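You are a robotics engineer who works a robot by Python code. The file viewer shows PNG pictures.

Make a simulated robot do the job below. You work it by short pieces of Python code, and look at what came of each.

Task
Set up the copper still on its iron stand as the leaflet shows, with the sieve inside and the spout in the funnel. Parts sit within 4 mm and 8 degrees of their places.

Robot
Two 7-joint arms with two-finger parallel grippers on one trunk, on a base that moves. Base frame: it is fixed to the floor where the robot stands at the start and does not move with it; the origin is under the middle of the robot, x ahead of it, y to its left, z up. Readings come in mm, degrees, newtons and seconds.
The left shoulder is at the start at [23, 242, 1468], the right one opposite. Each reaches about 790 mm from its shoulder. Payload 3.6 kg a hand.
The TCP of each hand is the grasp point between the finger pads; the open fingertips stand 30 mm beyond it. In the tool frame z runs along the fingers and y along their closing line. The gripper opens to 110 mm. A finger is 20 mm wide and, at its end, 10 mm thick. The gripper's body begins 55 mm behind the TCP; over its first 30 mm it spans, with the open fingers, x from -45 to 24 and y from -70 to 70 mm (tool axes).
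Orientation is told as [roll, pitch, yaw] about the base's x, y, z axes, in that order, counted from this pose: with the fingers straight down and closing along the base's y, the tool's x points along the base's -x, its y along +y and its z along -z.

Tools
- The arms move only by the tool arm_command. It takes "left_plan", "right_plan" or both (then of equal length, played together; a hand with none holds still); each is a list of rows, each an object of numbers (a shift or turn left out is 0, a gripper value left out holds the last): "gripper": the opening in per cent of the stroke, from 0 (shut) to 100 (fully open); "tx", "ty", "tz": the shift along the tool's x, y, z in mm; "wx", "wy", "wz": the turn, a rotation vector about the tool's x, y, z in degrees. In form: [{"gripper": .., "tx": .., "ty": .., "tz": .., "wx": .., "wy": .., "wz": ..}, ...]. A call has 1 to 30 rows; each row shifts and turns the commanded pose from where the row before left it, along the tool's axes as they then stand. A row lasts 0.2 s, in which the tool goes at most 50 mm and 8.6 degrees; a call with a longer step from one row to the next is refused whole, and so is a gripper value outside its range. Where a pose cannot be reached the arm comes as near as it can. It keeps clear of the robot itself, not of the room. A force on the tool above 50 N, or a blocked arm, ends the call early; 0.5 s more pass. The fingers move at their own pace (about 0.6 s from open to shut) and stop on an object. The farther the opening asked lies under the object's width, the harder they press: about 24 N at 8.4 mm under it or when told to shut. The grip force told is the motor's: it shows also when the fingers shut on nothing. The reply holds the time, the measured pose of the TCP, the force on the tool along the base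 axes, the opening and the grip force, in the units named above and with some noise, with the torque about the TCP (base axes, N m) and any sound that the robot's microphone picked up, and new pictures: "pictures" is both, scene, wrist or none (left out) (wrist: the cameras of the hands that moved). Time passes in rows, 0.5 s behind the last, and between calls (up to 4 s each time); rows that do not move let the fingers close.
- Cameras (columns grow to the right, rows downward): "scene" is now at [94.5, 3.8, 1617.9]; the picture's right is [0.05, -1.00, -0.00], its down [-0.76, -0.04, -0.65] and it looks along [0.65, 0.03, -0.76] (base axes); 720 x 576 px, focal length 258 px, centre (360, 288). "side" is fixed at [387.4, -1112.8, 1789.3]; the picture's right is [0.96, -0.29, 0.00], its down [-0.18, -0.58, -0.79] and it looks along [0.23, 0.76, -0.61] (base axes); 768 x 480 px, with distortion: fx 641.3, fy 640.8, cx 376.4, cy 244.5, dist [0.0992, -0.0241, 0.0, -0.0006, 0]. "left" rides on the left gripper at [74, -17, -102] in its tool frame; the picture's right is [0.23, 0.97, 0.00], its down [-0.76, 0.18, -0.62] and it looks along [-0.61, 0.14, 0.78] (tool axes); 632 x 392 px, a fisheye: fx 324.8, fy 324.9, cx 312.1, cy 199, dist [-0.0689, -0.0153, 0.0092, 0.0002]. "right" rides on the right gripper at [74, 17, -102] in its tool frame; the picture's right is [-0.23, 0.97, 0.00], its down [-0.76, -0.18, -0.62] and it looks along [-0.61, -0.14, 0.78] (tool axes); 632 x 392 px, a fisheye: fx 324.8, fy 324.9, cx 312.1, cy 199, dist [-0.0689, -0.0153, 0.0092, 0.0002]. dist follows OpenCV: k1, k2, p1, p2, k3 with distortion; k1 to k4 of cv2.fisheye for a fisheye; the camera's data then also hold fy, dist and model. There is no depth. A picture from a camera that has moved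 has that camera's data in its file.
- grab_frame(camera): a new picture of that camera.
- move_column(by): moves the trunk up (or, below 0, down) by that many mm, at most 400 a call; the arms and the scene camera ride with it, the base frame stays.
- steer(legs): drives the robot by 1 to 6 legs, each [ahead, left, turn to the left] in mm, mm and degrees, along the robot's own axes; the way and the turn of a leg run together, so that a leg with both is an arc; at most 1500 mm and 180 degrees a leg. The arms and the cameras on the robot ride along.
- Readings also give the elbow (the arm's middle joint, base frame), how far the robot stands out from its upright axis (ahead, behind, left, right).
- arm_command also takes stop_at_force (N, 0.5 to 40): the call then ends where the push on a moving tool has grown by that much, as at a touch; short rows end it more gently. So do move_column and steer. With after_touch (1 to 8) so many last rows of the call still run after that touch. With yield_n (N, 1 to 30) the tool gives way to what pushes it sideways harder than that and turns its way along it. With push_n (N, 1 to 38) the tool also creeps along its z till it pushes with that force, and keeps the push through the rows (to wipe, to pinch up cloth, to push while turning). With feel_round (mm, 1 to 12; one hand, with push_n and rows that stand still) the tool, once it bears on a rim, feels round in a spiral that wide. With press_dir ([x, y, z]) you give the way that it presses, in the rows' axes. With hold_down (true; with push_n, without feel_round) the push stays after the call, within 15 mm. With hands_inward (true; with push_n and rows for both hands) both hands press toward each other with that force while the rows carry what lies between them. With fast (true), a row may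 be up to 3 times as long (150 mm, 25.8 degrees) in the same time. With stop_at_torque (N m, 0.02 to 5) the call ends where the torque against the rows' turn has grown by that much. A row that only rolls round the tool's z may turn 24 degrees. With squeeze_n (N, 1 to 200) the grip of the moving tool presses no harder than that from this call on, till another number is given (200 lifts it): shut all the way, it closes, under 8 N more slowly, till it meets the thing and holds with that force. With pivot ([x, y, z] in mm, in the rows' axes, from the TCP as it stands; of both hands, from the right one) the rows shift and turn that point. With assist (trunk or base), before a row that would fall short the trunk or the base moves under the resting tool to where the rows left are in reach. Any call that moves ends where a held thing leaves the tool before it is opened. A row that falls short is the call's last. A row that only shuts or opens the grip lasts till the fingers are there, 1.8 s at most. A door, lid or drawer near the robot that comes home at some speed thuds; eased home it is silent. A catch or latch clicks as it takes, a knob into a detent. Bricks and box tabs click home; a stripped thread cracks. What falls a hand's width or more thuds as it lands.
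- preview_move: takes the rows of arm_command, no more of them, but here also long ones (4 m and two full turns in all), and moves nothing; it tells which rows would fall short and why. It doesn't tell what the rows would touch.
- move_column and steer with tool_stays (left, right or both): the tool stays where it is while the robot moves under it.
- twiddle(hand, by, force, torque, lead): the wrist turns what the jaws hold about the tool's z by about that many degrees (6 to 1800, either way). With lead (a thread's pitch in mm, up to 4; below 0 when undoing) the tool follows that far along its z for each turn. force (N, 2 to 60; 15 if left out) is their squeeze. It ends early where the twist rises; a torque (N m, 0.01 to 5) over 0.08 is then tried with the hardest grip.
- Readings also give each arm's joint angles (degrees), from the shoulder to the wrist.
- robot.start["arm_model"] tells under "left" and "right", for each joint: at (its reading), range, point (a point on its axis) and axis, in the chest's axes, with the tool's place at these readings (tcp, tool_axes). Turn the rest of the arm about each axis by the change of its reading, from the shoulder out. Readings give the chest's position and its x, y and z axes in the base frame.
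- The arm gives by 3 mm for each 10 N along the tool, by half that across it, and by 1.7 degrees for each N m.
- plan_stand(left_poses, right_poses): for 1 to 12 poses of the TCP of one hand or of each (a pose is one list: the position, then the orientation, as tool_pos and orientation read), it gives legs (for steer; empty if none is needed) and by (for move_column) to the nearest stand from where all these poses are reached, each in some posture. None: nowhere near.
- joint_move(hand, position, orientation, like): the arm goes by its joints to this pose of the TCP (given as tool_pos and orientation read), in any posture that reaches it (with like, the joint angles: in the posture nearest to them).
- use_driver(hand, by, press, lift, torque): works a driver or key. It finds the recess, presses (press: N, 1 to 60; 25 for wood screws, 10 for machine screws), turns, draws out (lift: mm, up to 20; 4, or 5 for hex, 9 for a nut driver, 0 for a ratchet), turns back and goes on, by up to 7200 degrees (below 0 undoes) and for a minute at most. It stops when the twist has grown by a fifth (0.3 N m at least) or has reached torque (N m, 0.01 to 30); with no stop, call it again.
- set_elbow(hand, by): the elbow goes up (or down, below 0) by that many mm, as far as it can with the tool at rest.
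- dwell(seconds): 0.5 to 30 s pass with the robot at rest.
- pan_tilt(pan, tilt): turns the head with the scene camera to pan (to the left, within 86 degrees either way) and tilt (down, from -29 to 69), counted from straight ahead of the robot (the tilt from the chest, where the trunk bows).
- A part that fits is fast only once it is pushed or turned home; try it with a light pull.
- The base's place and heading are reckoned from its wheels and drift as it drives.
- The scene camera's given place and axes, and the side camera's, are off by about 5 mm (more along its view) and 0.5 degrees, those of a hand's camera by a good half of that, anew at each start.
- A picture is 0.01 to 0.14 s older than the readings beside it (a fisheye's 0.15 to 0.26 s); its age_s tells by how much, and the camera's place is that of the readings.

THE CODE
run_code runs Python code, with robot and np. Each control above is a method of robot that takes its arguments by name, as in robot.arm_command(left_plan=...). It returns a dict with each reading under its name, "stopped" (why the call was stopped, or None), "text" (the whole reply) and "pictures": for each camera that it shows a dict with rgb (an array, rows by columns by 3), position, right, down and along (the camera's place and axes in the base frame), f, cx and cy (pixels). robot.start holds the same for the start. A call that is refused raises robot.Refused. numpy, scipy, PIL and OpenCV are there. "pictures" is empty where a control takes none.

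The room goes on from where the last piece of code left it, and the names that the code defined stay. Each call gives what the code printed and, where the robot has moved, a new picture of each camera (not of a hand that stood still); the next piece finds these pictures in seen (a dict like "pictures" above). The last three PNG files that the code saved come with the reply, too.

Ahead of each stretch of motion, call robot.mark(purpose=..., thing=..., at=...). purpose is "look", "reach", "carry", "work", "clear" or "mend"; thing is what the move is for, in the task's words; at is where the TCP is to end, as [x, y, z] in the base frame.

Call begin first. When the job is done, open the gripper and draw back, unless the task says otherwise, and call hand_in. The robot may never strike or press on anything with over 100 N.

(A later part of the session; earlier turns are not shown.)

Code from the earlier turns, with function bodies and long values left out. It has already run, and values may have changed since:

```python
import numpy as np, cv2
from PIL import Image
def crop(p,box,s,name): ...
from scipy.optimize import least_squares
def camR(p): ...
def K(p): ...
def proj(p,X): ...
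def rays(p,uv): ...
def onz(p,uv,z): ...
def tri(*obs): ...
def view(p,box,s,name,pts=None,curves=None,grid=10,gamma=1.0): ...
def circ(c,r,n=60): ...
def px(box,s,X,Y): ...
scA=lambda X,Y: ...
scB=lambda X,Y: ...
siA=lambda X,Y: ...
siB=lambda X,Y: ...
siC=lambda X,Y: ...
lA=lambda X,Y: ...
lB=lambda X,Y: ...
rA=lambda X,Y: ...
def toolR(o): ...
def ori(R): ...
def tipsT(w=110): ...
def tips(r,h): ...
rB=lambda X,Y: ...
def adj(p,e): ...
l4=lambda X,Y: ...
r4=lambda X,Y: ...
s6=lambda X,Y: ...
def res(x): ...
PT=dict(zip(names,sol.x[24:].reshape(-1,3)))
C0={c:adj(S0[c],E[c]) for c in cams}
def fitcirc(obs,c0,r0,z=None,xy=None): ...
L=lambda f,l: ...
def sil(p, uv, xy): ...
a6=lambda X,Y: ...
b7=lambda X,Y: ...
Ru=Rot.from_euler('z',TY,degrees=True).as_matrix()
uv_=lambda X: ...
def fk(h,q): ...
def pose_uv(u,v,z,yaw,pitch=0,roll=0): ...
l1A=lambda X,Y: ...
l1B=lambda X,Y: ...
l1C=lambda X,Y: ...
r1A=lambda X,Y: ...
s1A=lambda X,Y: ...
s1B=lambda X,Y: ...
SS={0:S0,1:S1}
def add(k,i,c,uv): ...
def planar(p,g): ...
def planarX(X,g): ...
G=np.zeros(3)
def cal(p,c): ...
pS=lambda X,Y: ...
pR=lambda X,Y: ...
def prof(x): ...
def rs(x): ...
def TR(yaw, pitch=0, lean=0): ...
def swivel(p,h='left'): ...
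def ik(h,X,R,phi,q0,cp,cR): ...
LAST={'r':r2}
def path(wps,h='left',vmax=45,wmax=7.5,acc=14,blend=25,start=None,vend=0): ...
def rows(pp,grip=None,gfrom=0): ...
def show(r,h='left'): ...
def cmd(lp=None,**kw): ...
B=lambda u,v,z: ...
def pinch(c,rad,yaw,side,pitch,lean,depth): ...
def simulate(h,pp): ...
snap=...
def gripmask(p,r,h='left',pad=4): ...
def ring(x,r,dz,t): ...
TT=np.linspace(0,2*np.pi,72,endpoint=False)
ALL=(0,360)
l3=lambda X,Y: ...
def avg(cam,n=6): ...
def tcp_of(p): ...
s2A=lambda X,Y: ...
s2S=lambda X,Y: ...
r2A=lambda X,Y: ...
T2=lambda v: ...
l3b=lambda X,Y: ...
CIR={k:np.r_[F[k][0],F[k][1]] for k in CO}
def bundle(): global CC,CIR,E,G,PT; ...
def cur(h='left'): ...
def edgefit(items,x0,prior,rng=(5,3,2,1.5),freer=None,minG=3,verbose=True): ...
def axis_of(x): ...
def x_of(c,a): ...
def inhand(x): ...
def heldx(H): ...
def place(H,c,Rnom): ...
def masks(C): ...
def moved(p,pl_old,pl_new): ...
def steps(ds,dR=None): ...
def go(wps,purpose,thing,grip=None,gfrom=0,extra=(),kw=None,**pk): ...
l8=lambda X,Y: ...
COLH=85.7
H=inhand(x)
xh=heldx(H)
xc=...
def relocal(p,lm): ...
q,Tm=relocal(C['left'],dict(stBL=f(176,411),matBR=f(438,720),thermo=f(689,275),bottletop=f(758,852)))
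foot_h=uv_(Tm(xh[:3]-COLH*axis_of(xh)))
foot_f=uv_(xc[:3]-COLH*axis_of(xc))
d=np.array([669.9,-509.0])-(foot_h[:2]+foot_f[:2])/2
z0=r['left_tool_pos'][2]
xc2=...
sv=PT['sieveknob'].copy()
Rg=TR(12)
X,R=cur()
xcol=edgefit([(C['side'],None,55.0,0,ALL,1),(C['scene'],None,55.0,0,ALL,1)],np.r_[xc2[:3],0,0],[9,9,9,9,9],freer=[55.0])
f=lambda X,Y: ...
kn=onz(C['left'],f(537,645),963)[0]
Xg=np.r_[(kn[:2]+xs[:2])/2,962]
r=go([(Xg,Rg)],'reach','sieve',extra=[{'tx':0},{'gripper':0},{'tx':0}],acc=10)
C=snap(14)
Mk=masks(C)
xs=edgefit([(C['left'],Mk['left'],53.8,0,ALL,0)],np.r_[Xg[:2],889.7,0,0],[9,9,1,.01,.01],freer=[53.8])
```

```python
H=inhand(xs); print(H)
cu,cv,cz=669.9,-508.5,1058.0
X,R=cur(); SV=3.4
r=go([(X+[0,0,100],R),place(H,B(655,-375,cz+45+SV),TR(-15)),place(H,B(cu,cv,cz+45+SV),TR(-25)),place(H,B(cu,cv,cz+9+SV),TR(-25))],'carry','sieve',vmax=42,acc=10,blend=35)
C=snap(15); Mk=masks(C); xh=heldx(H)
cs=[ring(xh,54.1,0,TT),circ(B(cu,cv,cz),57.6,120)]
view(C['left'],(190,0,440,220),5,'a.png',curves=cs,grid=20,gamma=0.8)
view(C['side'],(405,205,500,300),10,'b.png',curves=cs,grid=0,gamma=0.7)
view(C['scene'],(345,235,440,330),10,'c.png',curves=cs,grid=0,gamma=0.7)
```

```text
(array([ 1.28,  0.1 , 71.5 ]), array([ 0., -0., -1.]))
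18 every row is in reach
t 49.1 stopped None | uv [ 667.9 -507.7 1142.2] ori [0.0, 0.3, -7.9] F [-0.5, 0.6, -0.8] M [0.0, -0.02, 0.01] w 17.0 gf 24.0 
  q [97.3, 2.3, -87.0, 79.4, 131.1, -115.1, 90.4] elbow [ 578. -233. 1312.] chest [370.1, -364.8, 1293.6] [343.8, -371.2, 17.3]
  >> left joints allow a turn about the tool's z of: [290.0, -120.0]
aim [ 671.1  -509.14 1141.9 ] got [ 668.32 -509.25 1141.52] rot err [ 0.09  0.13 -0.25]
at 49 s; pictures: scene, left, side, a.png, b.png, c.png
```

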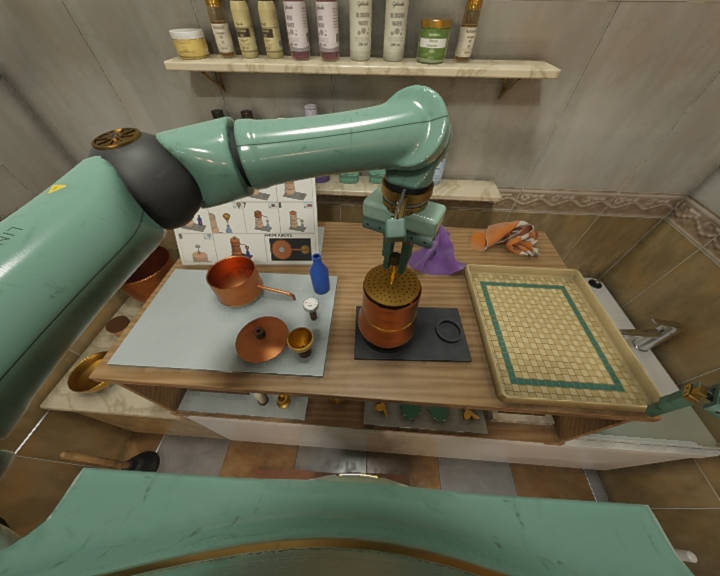

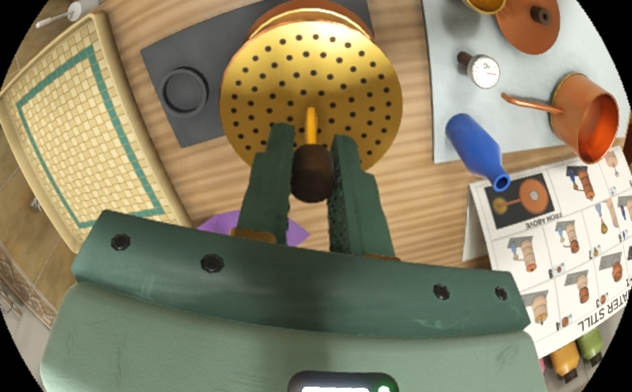

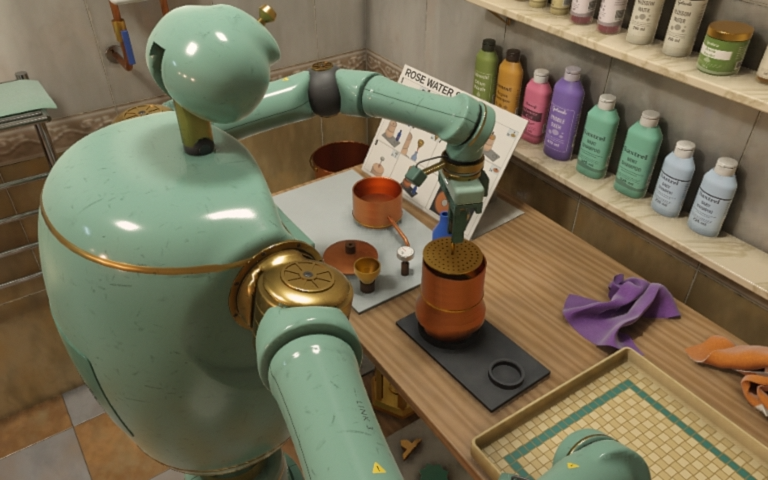

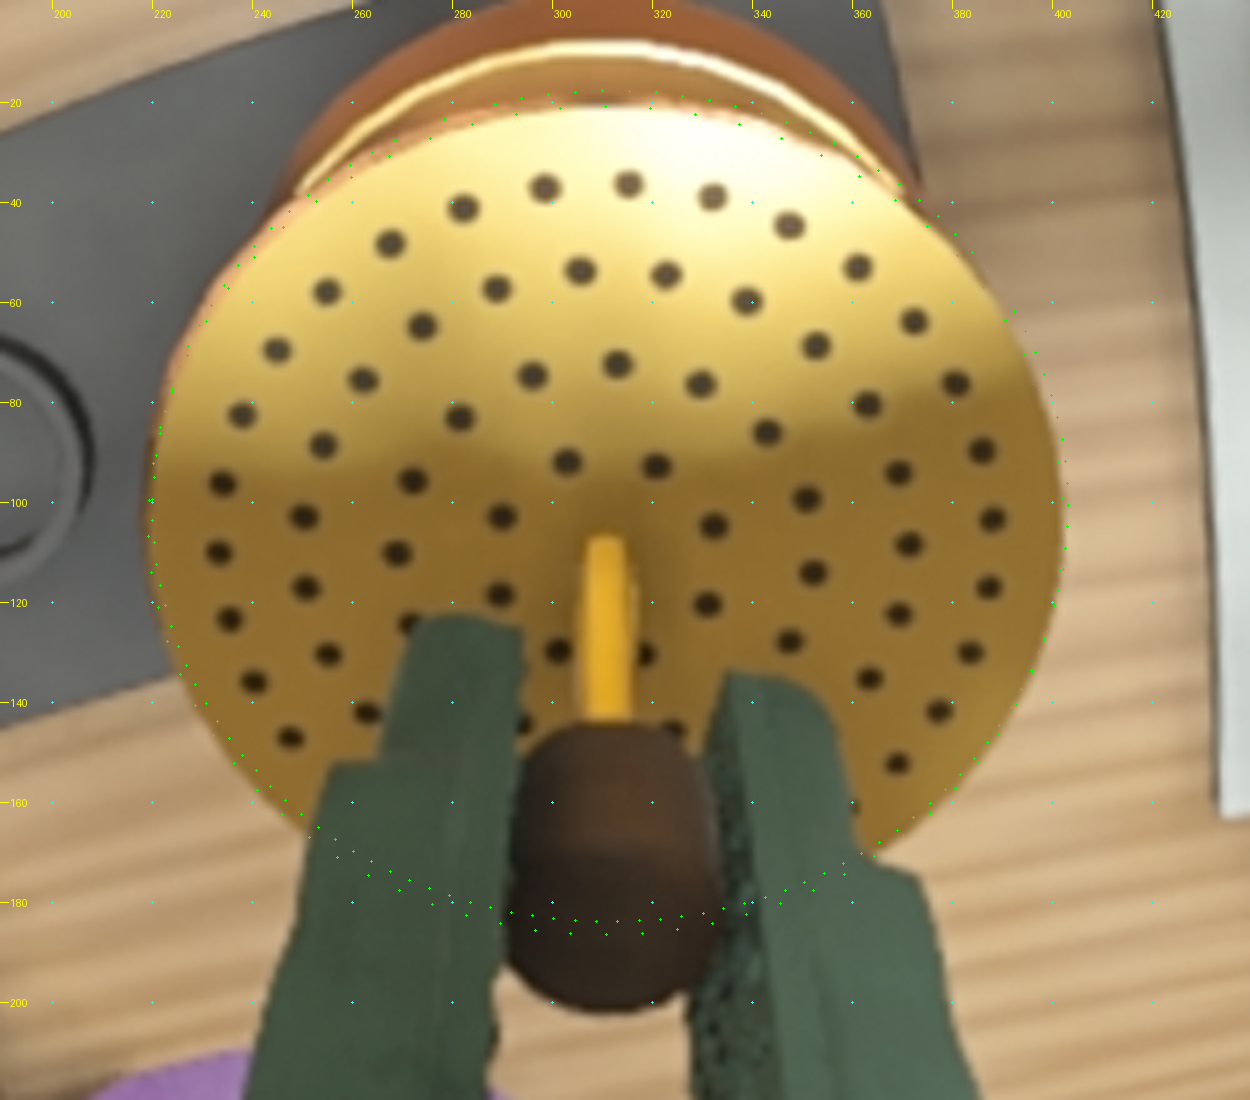

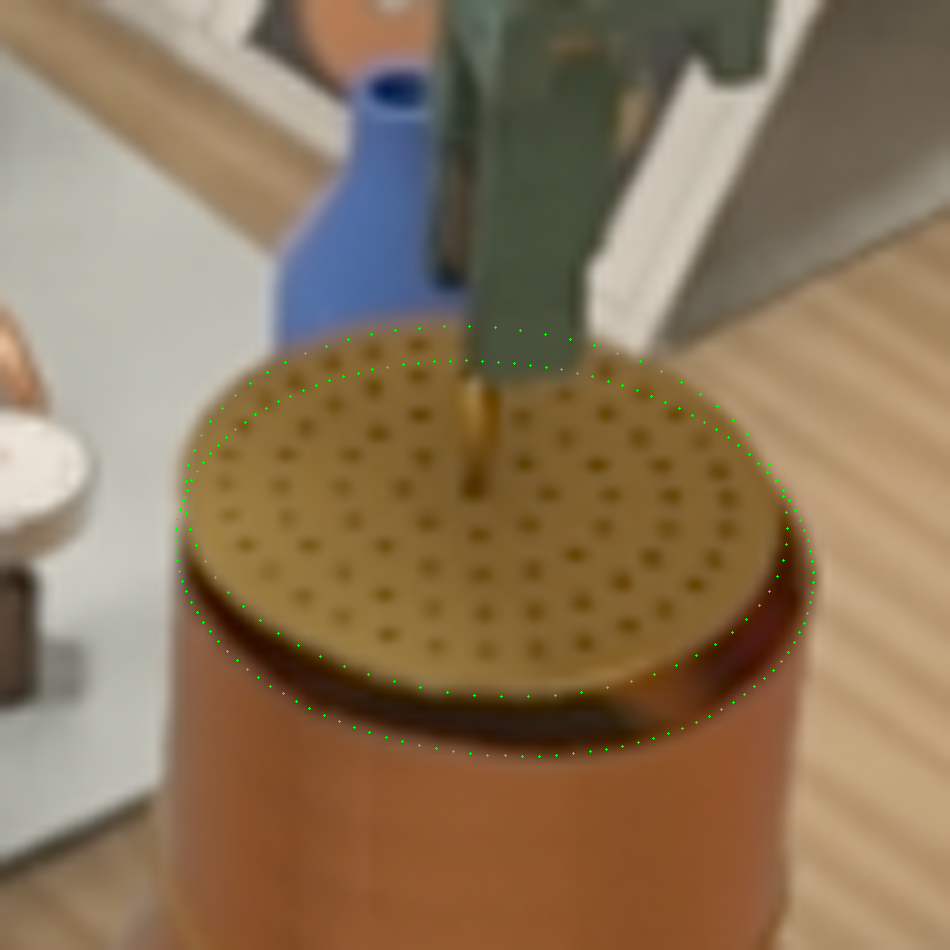

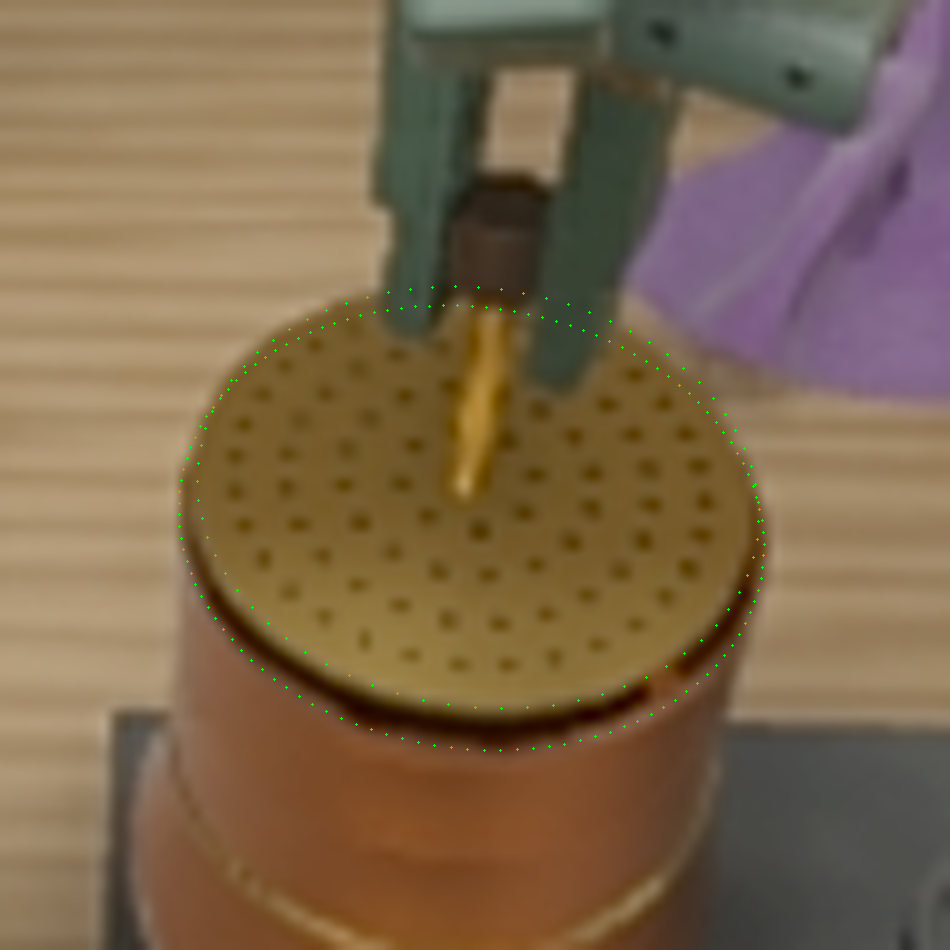

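```python
YEL=[-0.45,0.85,-0.4]
print('sieve, hand cam',uv_(xh[:3]))
f=lambda X,Y:px((190,0),5,X,Y)
def fitaxis(obs,c0):
    """obs: (cam,uvs,radius,z); finds the common upright axis"""
    def rs(c): return np.concatenate([np.linalg.norm(onz(p,uv,z)[:,:2]-c,axis=1)-rr for p,uv,rr,z in obs])
    s=least_squares(rs,c0[:2],loss='soft_l1',f_scale=0.4); print('axis',uv_(np.r_[s.x,0])[:2],'res',s.fun.round(1)); return s.x
a=fitaxis([(C['left'],L(f,[(141,500),(165,355),(215,268),(300,188),(400,130),(560,93)]),57.7,1058.5),(C['left'],L(f,[(292,190),(390,97),(600,38),(800,92),(905,192)]),59.5,986)],B(cu,cv,0))
print('sieve, fixed cams'); xf=edgefit([(C['side'],Mk['side'],54.,-1.2,ALL,[-v for v in YEL]),(C['scene'],Mk['scene'],54.,-1.2,ALL,0)],xh+np.r_[B(0,1.5,0),0,0],[9,9,9,.01,.01],freer=[54.],rng=(3,2,1.5))
print('stem foot',uv_(tri((C['side'],np.array(px((405,205),10,474,489))),(C['scene'],np.array(px((345,235),10,465,485))))[0]))
view(C['left'],(130,0,560,210),3,'a.png',pts=np.array(list(PT.values())),curves=[circ(CIR['smallin'][:3],26.4)],grid=20,gamma=0.8)
```

```text
sieve, hand cam [ 666.96 -508.49 1070.03]
axis [ 669.03 -510.14] res [-0.5  0.4  0.4 -0.2 -0.3 -0.6  0.5  0.2 -0.2  0.2  0.3]
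sieve, fixed cams
fit uv [ 666.2 -506.8 1071.6] lean(u,v) deg [ 0.1 -0.1] dr [0.4] [(41, 0.23), (87, 0.18)]
stem foot [ 665.73 -506.06 1071.9 ]
at 49 s; pictures: a.png
```

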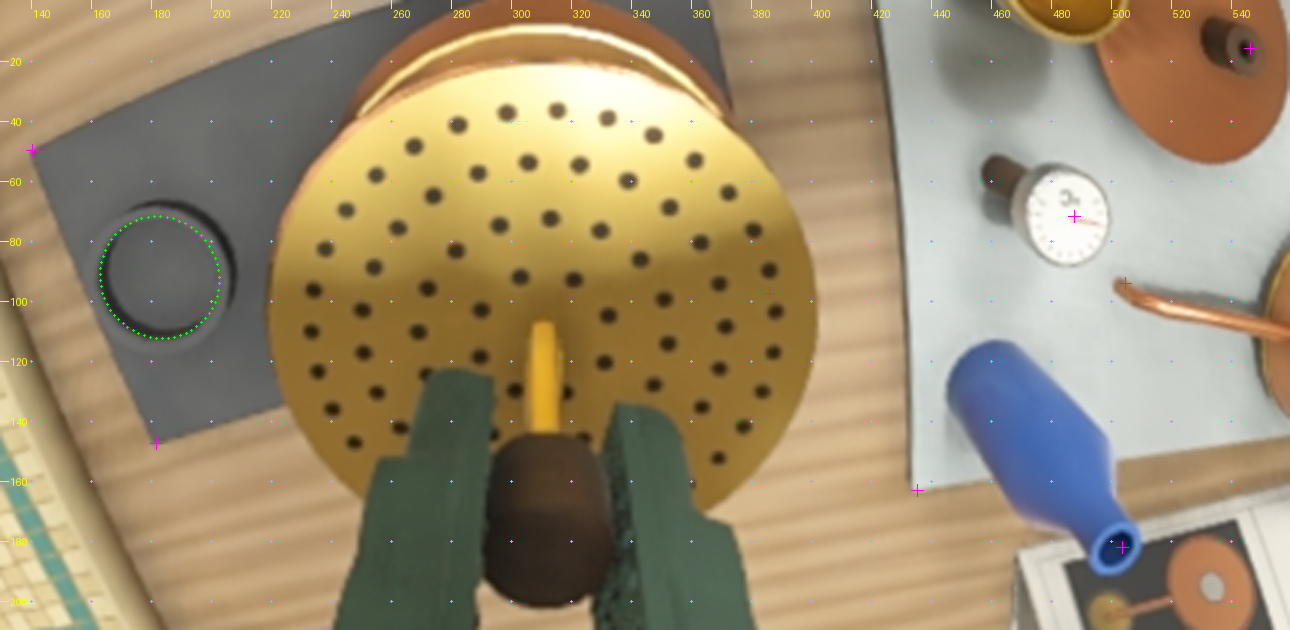

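```python
d=np.array([2.9,-1.8]); X,R=cur(); z0=(r['left_tool_pos'][2]+X[2])/2
robot.mark(purpose='carry',thing='sieve',at=list((X+B(d[0],d[1],-80)).round()))
r=cmd(steps([(d[0]*.6,d[1]*.6,-2),(d[0]*.4,d[1]*.4,-2)]+[(0,0,-2)]*5+[(0,0,-4)]+[(0,0,-5)]*10+[(0,0,-4),(0,0,-3)]+[(0,0,-1.6)]*6),stop_at_force=3.5)
print('sank',z0-r['left_tool_pos'][2],z0-cur()[0][2])
C=snap(16); Mk=masks(C); xh=heldx(H)
view(C['left'],(130,0,500,260),4,'a.png',curves=[ring(xh,54.1,0,TT),circ(B(cu,cv,cz),57.6,120)],grid=20,gamma=0.8)
```

```text
t 54.9 stopped stopped in row 26 (left hand): the force on the tool changed by as much as was asked; the commanded pose now lies on the row's line, as far along as the tool got | uv [ 671.2 -510.  1061.8] ori [0.0, 0.2, -7.9] F [0.8, -0.1, -0.6] M [0.02, -0.02, 0.05] w 17.0 gf 24.6 
  q [87.1, 1.8, -88.3, 78.2, 118.6, -109.8, 86.6] elbow [ 575. -238. 1257.] chest [370.8, -365.6, 1292.4] [343.8, -371.2, 17.3]
  >> left joints allow a turn about the tool's z of: [280.0, -120.0]
  >> stopped in row 26 (left hand): the force on the tool changed by as much as was asked; the commanded pose now lies on the row's line, as far along as the tool got
sank 80.06035269627023 79.62193156603553
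at 55 s; pictures: scene, left, side, a.png
```

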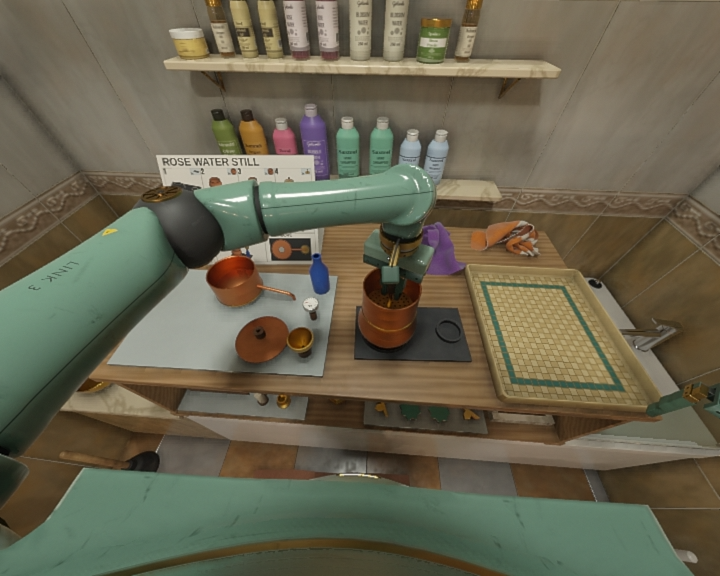

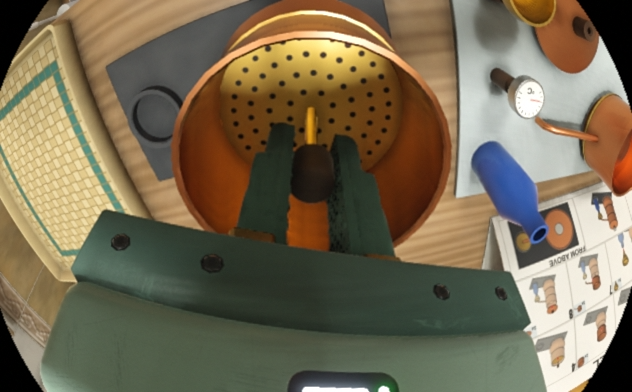

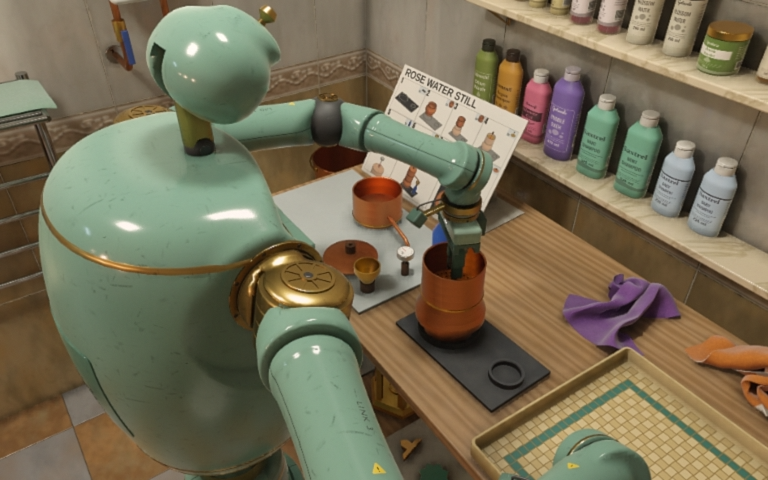

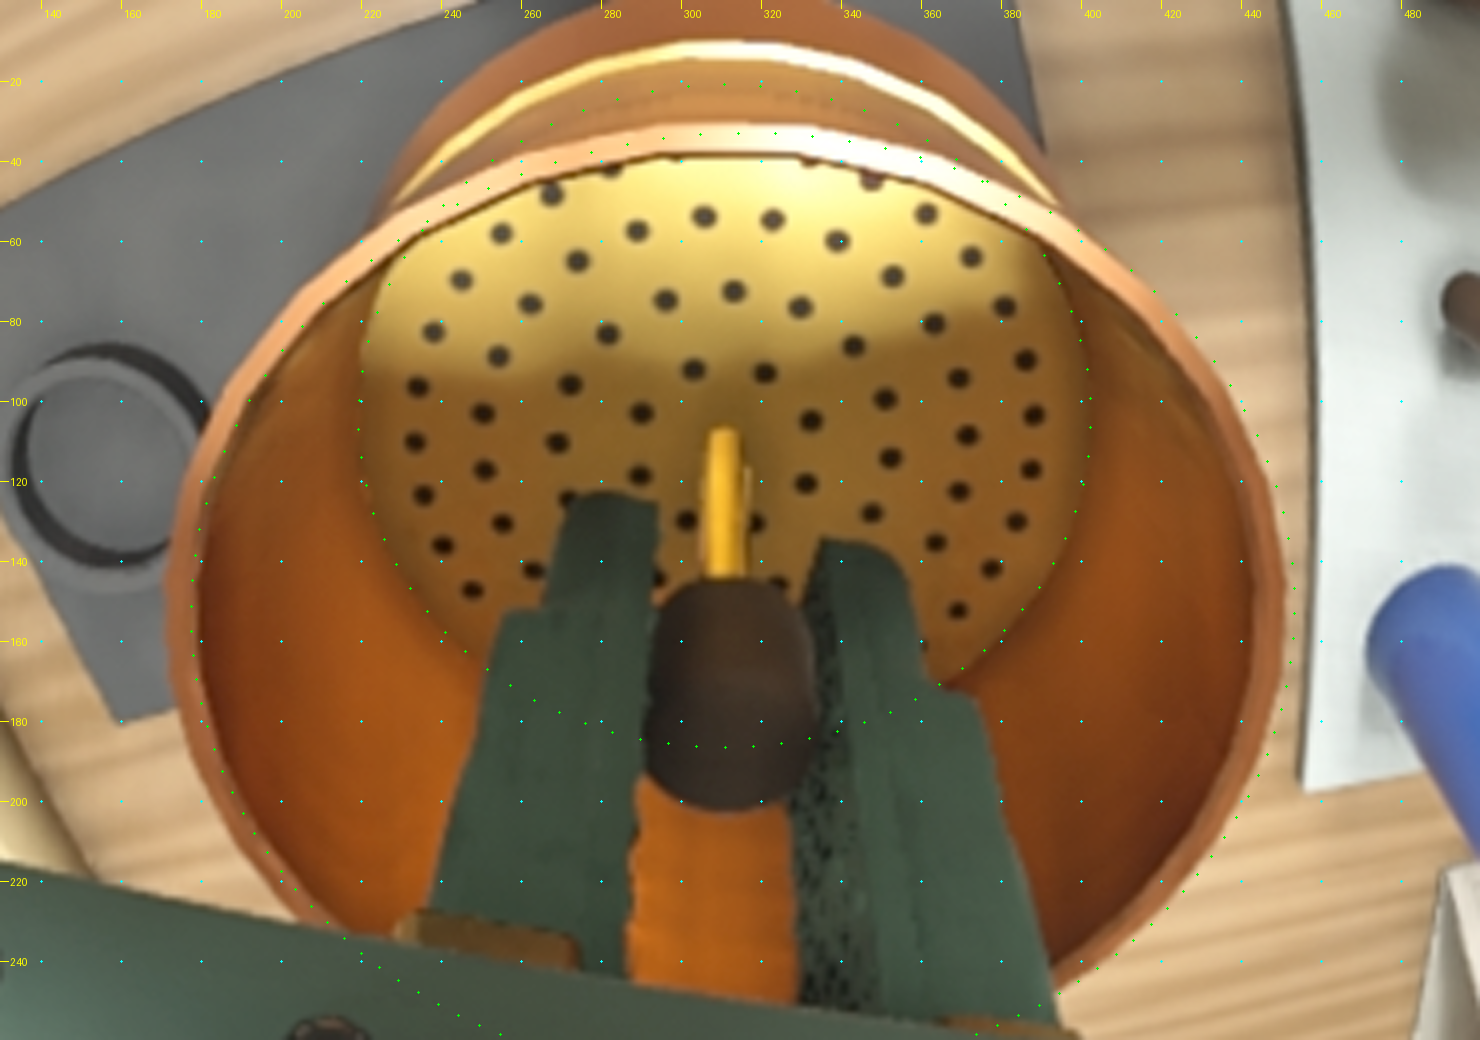

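```python
def fitprofile(obs,xy,zs0,rs0,free,zr):
    """silhouette fit of a solid of revolution; free: function mapping parameters to (zs,rs)"""
    Z=np.linspace(*zr,500); RY=[(p['position'],rays(p,uv)) for p,uv in obs]
    def f(x):
        zz,rr=free(x[2:]); out=[]
        for o,D in RY:
            for d in D:
                X=o+np.outer((Z-o[2])/d[2],d); out.append((np.linalg.norm(X[:,:2]-x[:2],axis=1)-np.interp(Z,zz,rr)).min())
        return np.r_[out,(x[:2]-xy)*0.3]
    s=least_squares(f,np.r_[xy,zs0,rs0],diff_step=3e-4,loss='soft_l1',f_scale=0.4); print(uv_(np.r_[s.x[:2],0]),free(s.x[2:]),s.fun.round(1))
L7=cal(SS[7]['left'],'left'); f3=lambda X,Y:px((0,0),3,X,Y)
fitprofile([(L7,L(f3,[(1290,465),(1340,570),(1400,675),(1440,703),(1478,730),(1500,768),(1515,795),(1408,383),(1480,478),(1548,578),(1554,630),(1553,688),(1568,722),(1582,748)]))],PT['bottletop'][:2],[960,990],[23.5,10.3],lambda x:([886,x[0],x[1],1009.2],[x[2],x[2],x[3],x[3]]),(886.3,1009.2))
view(C0['side'],(428,206,460,240),24,'a.png',grid=5)
view(cal(SS[13]['left'],'left'),(0,0,130,260),5,'b.png',grid=20,gamma=0.7)
view(CC[1,'right'],(540,3,592,50),18,'c.png',grid=10,gamma=0.7)
r=LAST['r']; cR=np.array(r['chest axes']); cp=np.array(r['chest position']); q=np.array(r['left_joint angles']); print('swivel',swivel(fk('left',q)[2]))
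for n,X,R in [('bottle',(792,-331,1022),TR(-12,20)),('small',(669,-659,1024),TR(-50,20)),('small',(669,-659,1024),TR(-60,22)),('smallup',(669,-659,1130),TR(-60,22)),('behind',(790,-510,1060),TR(-35,22)),('behind2',(760,-620,1060),TR(-50,22)),('front',(545,-510,1100),TR(-40,22))]:
    qq,e,el=ik('left',Ru@X,R,85,q,cp,cR); print(n,qq.round(),round(e,1),uv_(el).round())
```

```text
[ 799.7 -333.2    0. ] ([886, np.float64(964.880125349547), np.float64(990.453589761799), 1009.2], [np.float64(24.33847792833596), np.float64(24.33847792833596), np.float64(10.627350445056843), np.float64(10.627350445056843)]) [-2.   1.  -0.1 -0.7  0.   0.7  0.1 -0.4  0.1  0.5  0.9 -0.  -0.4 -0.2  0.4 -0.2]
swivel 86.97739401457217
bottle [ 80.  29. -86.  85.  89. -86.  72.] 0.0 [ 546.  -94. 1225.]
small [ 81. -16. -91.  64.  91. -82.  56.] 0.0 [ 550. -331. 1227.]
small [ 81. -14. -91.  65.  92. -78.  43.] 0.0 [ 554. -320. 1225.]
smallup [ 91. -13. -83.  68. 103. -90.  49.] 0.0 [ 562. -318. 1279.]
behind [ 85.   4. -87.  67.  94. -83.  54.] 0.0 [ 575. -226. 1246.]
behind2 [ 86. -14. -87.  49.  98. -79.  36.] 0.0 [ 558. -322. 1250.]
front [  86.   11.  -86.  124.   98. -109.  106.] 0.0 [ 574. -189. 1248.]
at 55 s; pictures: a.png, b.png, c.png
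```

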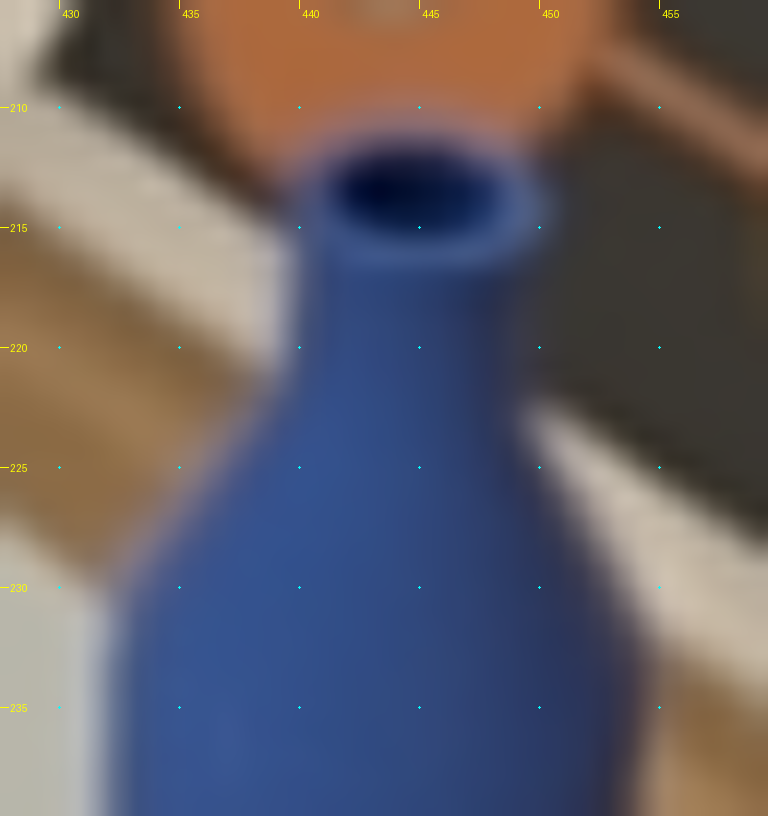

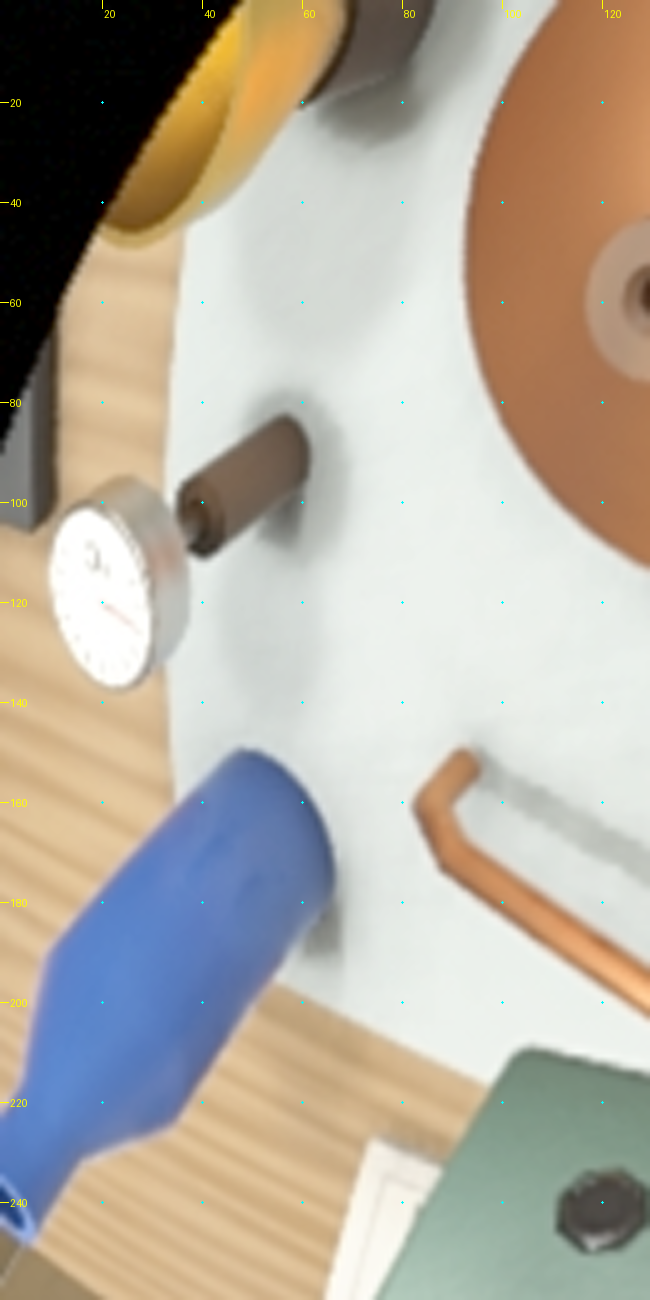

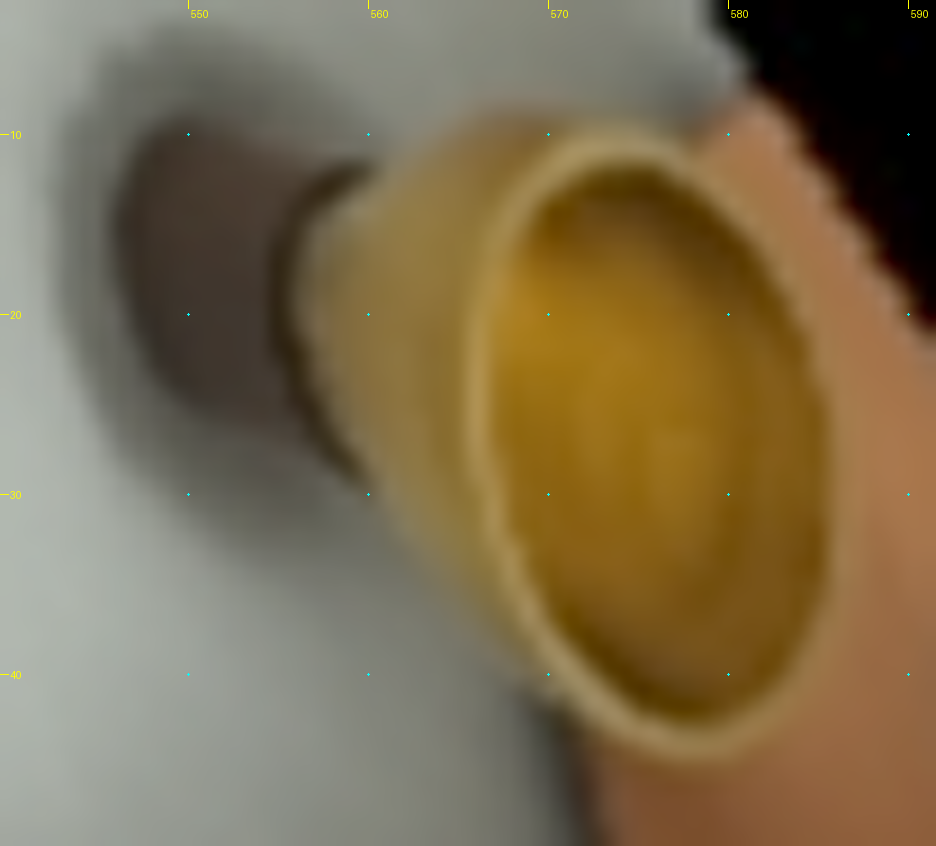

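```python
X,R=cur()
robot.mark(purpose='clear',thing='sieve',at=list((X+[0,0,70]).round()))
r=cmd([{'gripper':42/1.1},{'tx':0}])
C=snap(17); Mk=masks(C)
Rg=TR(-12,20); bt=PT['bottletop'].copy(); Xg=np.r_[bt[:2],1001]-21*Rg[:,2]
X,R=cur()
r=go([(X+[0,0,72],R),(Xg-100*Rg[:,2],Rg),(Xg-48*Rg[:,2],Rg)],'reach','blue bottle',blend=25)
C=snap(18); Mk=masks(C)
xcol=edgefit([(C['side'],Mk['side'],55.0,0,ALL,1),(C['scene'],Mk['scene'],55.0,0,ALL,1)],np.r_[xcol[:3],0,0],[9,9,9,.01,.01],freer=[55.0])
view(C['left'],(230,0,400,190),6,'a.png',curves=[circ(bt,10.6,30),circ(bt,7.6,30),circ(np.r_[bt[:2],886.3],24,40)],pts=np.array(list(PT.values())),grid=20)
```

```text
t 55.7 stopped None | uv [ 671.8 -509.1 1060.2] ori [0.1, 0.3, -7.9] F [-0.1, -0.6, -0.2] M [0.04, 0.04, -0.03] w 42.1 gf 0.2 
  q [87.1, 1.9, -88.3, 78.2, 118.5, -109.7, 86.5] elbow [ 575. -238. 1257.] chest [370.9, -365.6, 1292.5] [343.8, -371.2, 17.3]
  >> left_mean force: [0.04, 0.19, -0.16]
  >> right_mean force: [0.01, 0.0, 0.31]
  >> left joints allow a turn about the tool's z of: [280.0, -120.0]
11 every row is in reach
t 58.3 stopped None | uv [ 775.7 -326.9 1063.6] ori [0.0, -19.9, 5.3] F [0.1, -1.1, -0.1] M [-0.02, 0.03, 0.0] w 42.1 gf 0.1 
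  q [81.0, 31.4, -80.5, 92.0, 93.0, -95.3, 77.2] elbow [ 541.  -78. 1234.] chest [370.8, -365.3, 1292.8] [343.8, -371.2, 17.3]
  >> left joints allow a turn about the tool's z of: [250.0, -90.0]
aim [ 775.43 -327.13 1065.84] got [ 774.82 -327.37 1063.99] rot err [-0.11 -0.05 -0.11]
fit uv [ 670.  -508.7 1058.7] lean(u,v) deg [ 0. -0.] dr [0.66] [(77, 0.21), (94, 0.21)]
at 58 s; pictures: scene, left, side, a.png
```

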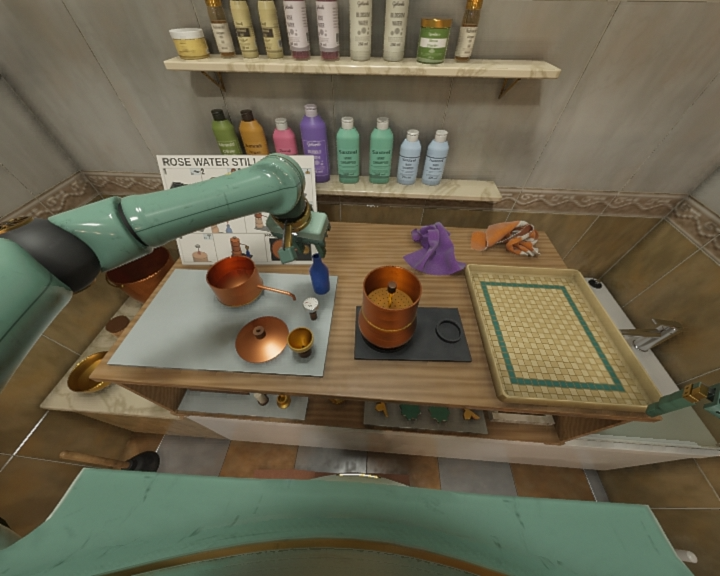

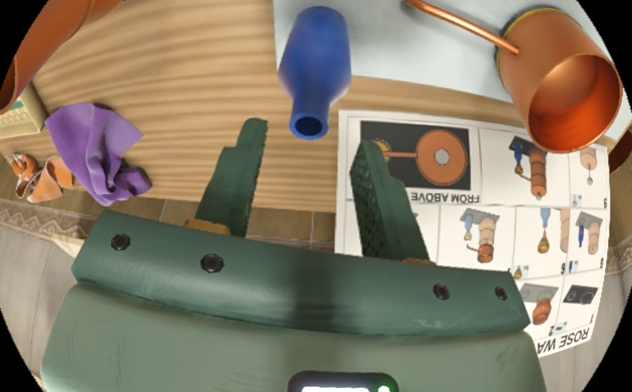

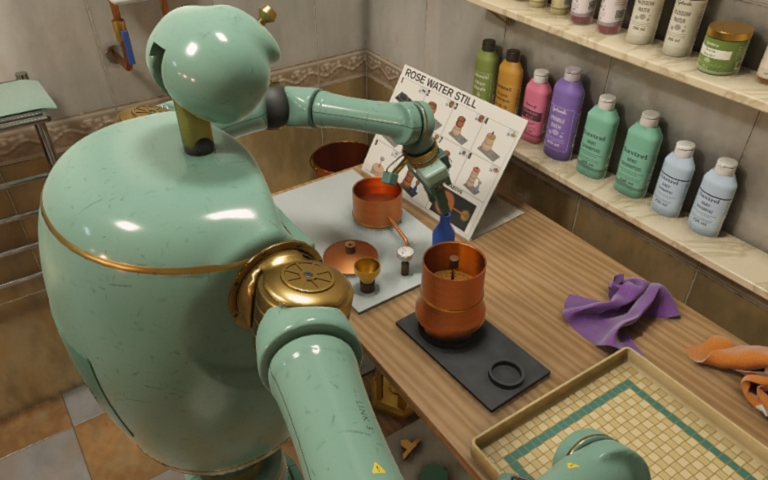

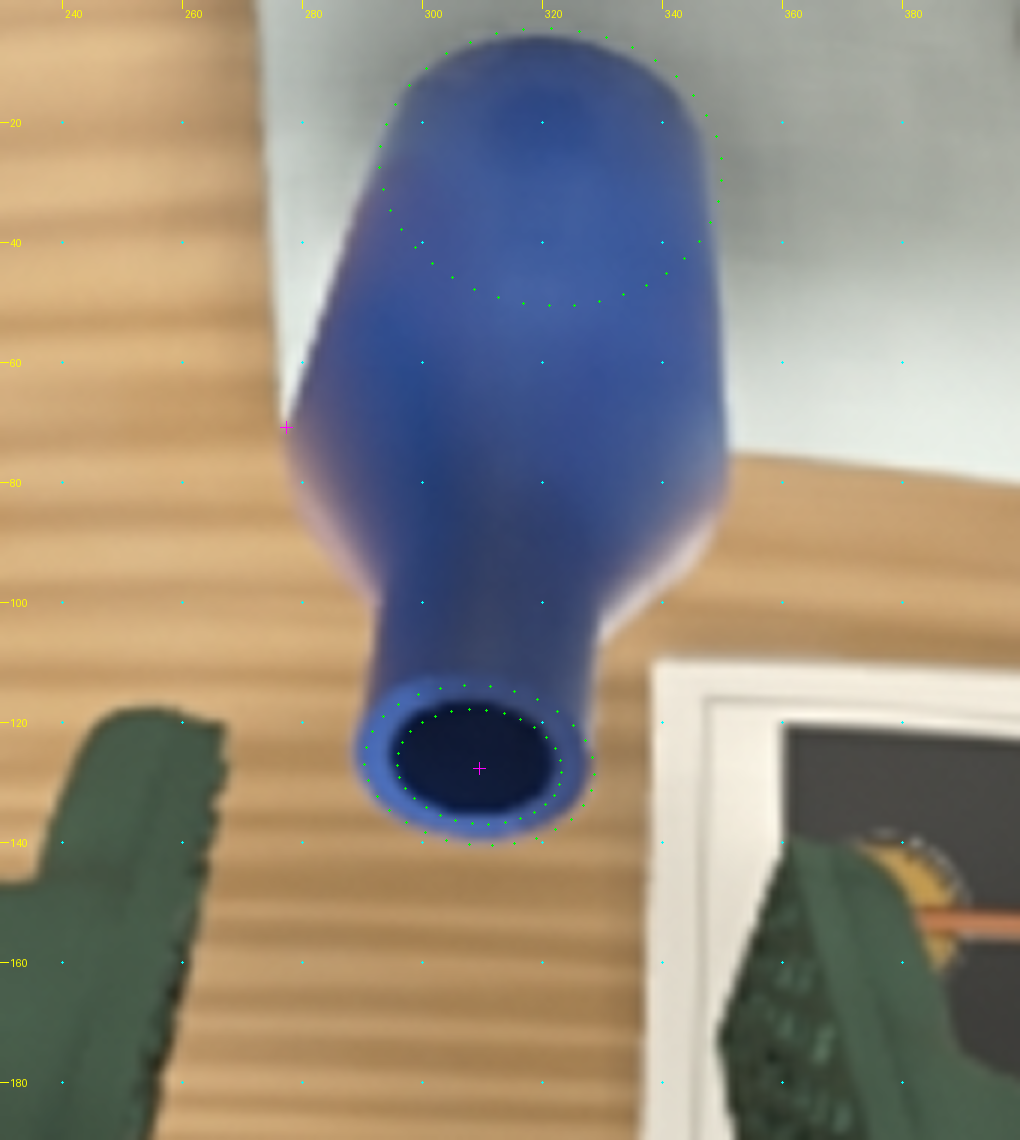

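```python
def rectify(p,name,k=3):
    TL=planarX(np.array([937.7,422.2,1141.9]),G); TRr=planarX(np.array([1089.1,32.5,1142.2]),G); BR=planarX(np.array([949.9,-23.2,882.1]),G)
    W_,H_=int(418*k),int(300*k); a,b=np.meshgrid(np.linspace(0,1,W_),np.linspace(0,1,H_))
    uv=proj(p,(TL+a[...,None]*(TRr-TL)+b[...,None]*(BR-TRr)).reshape(-1,3)).reshape(H_,W_,2).astype(np.float32)
    Image.fromarray(cv2.remap(p['rgb'],uv[...,0],uv[...,1],cv2.INTER_CUBIC)).save(name)
rectify(C['left'],'c.png')
f=lambda X,Y:px((230,0),6,X,Y)
bt=onz(C['left'],f(472,760),1009.2)[0]; print(uv_(bt))
Xg=np.r_[bt[:2],1001.5]-21*Rg[:,2]
r=go([(Xg,Rg)],'reach','blue bottle',extra=[{'tx':0},{'gripper':0},{'tx':0}],acc=10)
C=snap(19); Mk=masks(C)
view(C['left'],(230,10,400,200),6,'a.png',curves=[circ(bt,10.8,30),circ(bt,7.6,30),circ(np.r_[bt[:2],886.3],23.6,40)],grid=20)
```

```text
[ 797.41 -332.69 1009.2 ]
7 every row is in reach
t 60.1 stopped None | uv [ 790.3 -330.8 1020.7] ori [0.0, -19.9, 5.4] F [0.1, -0.1, -0.4] M [0.0, 0.0, -0.07] w 20.9 gf 23.7 
  q [76.6, 28.3, -80.8, 85.3, 87.1, -89.7, 72.2] elbow [ 544.  -95. 1210.] chest [370.9, -365.4, 1292.8] [343.8, -371.2, 17.3]
  >> left_mean force: [-0.03, 0.09, 0.22]
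  >> right_mean force: [-0.07, 0.02, -0.05]
  >> left joints allow a turn about the tool's z of: [240.0, -100.0]
aim [ 790.39 -331.2  1021.23] got [ 790.5  -331.92 1020.95] rot err [0.1  0.07 0.02]
at 60 s; pictures: scene, left, side, c.png, a.png
```

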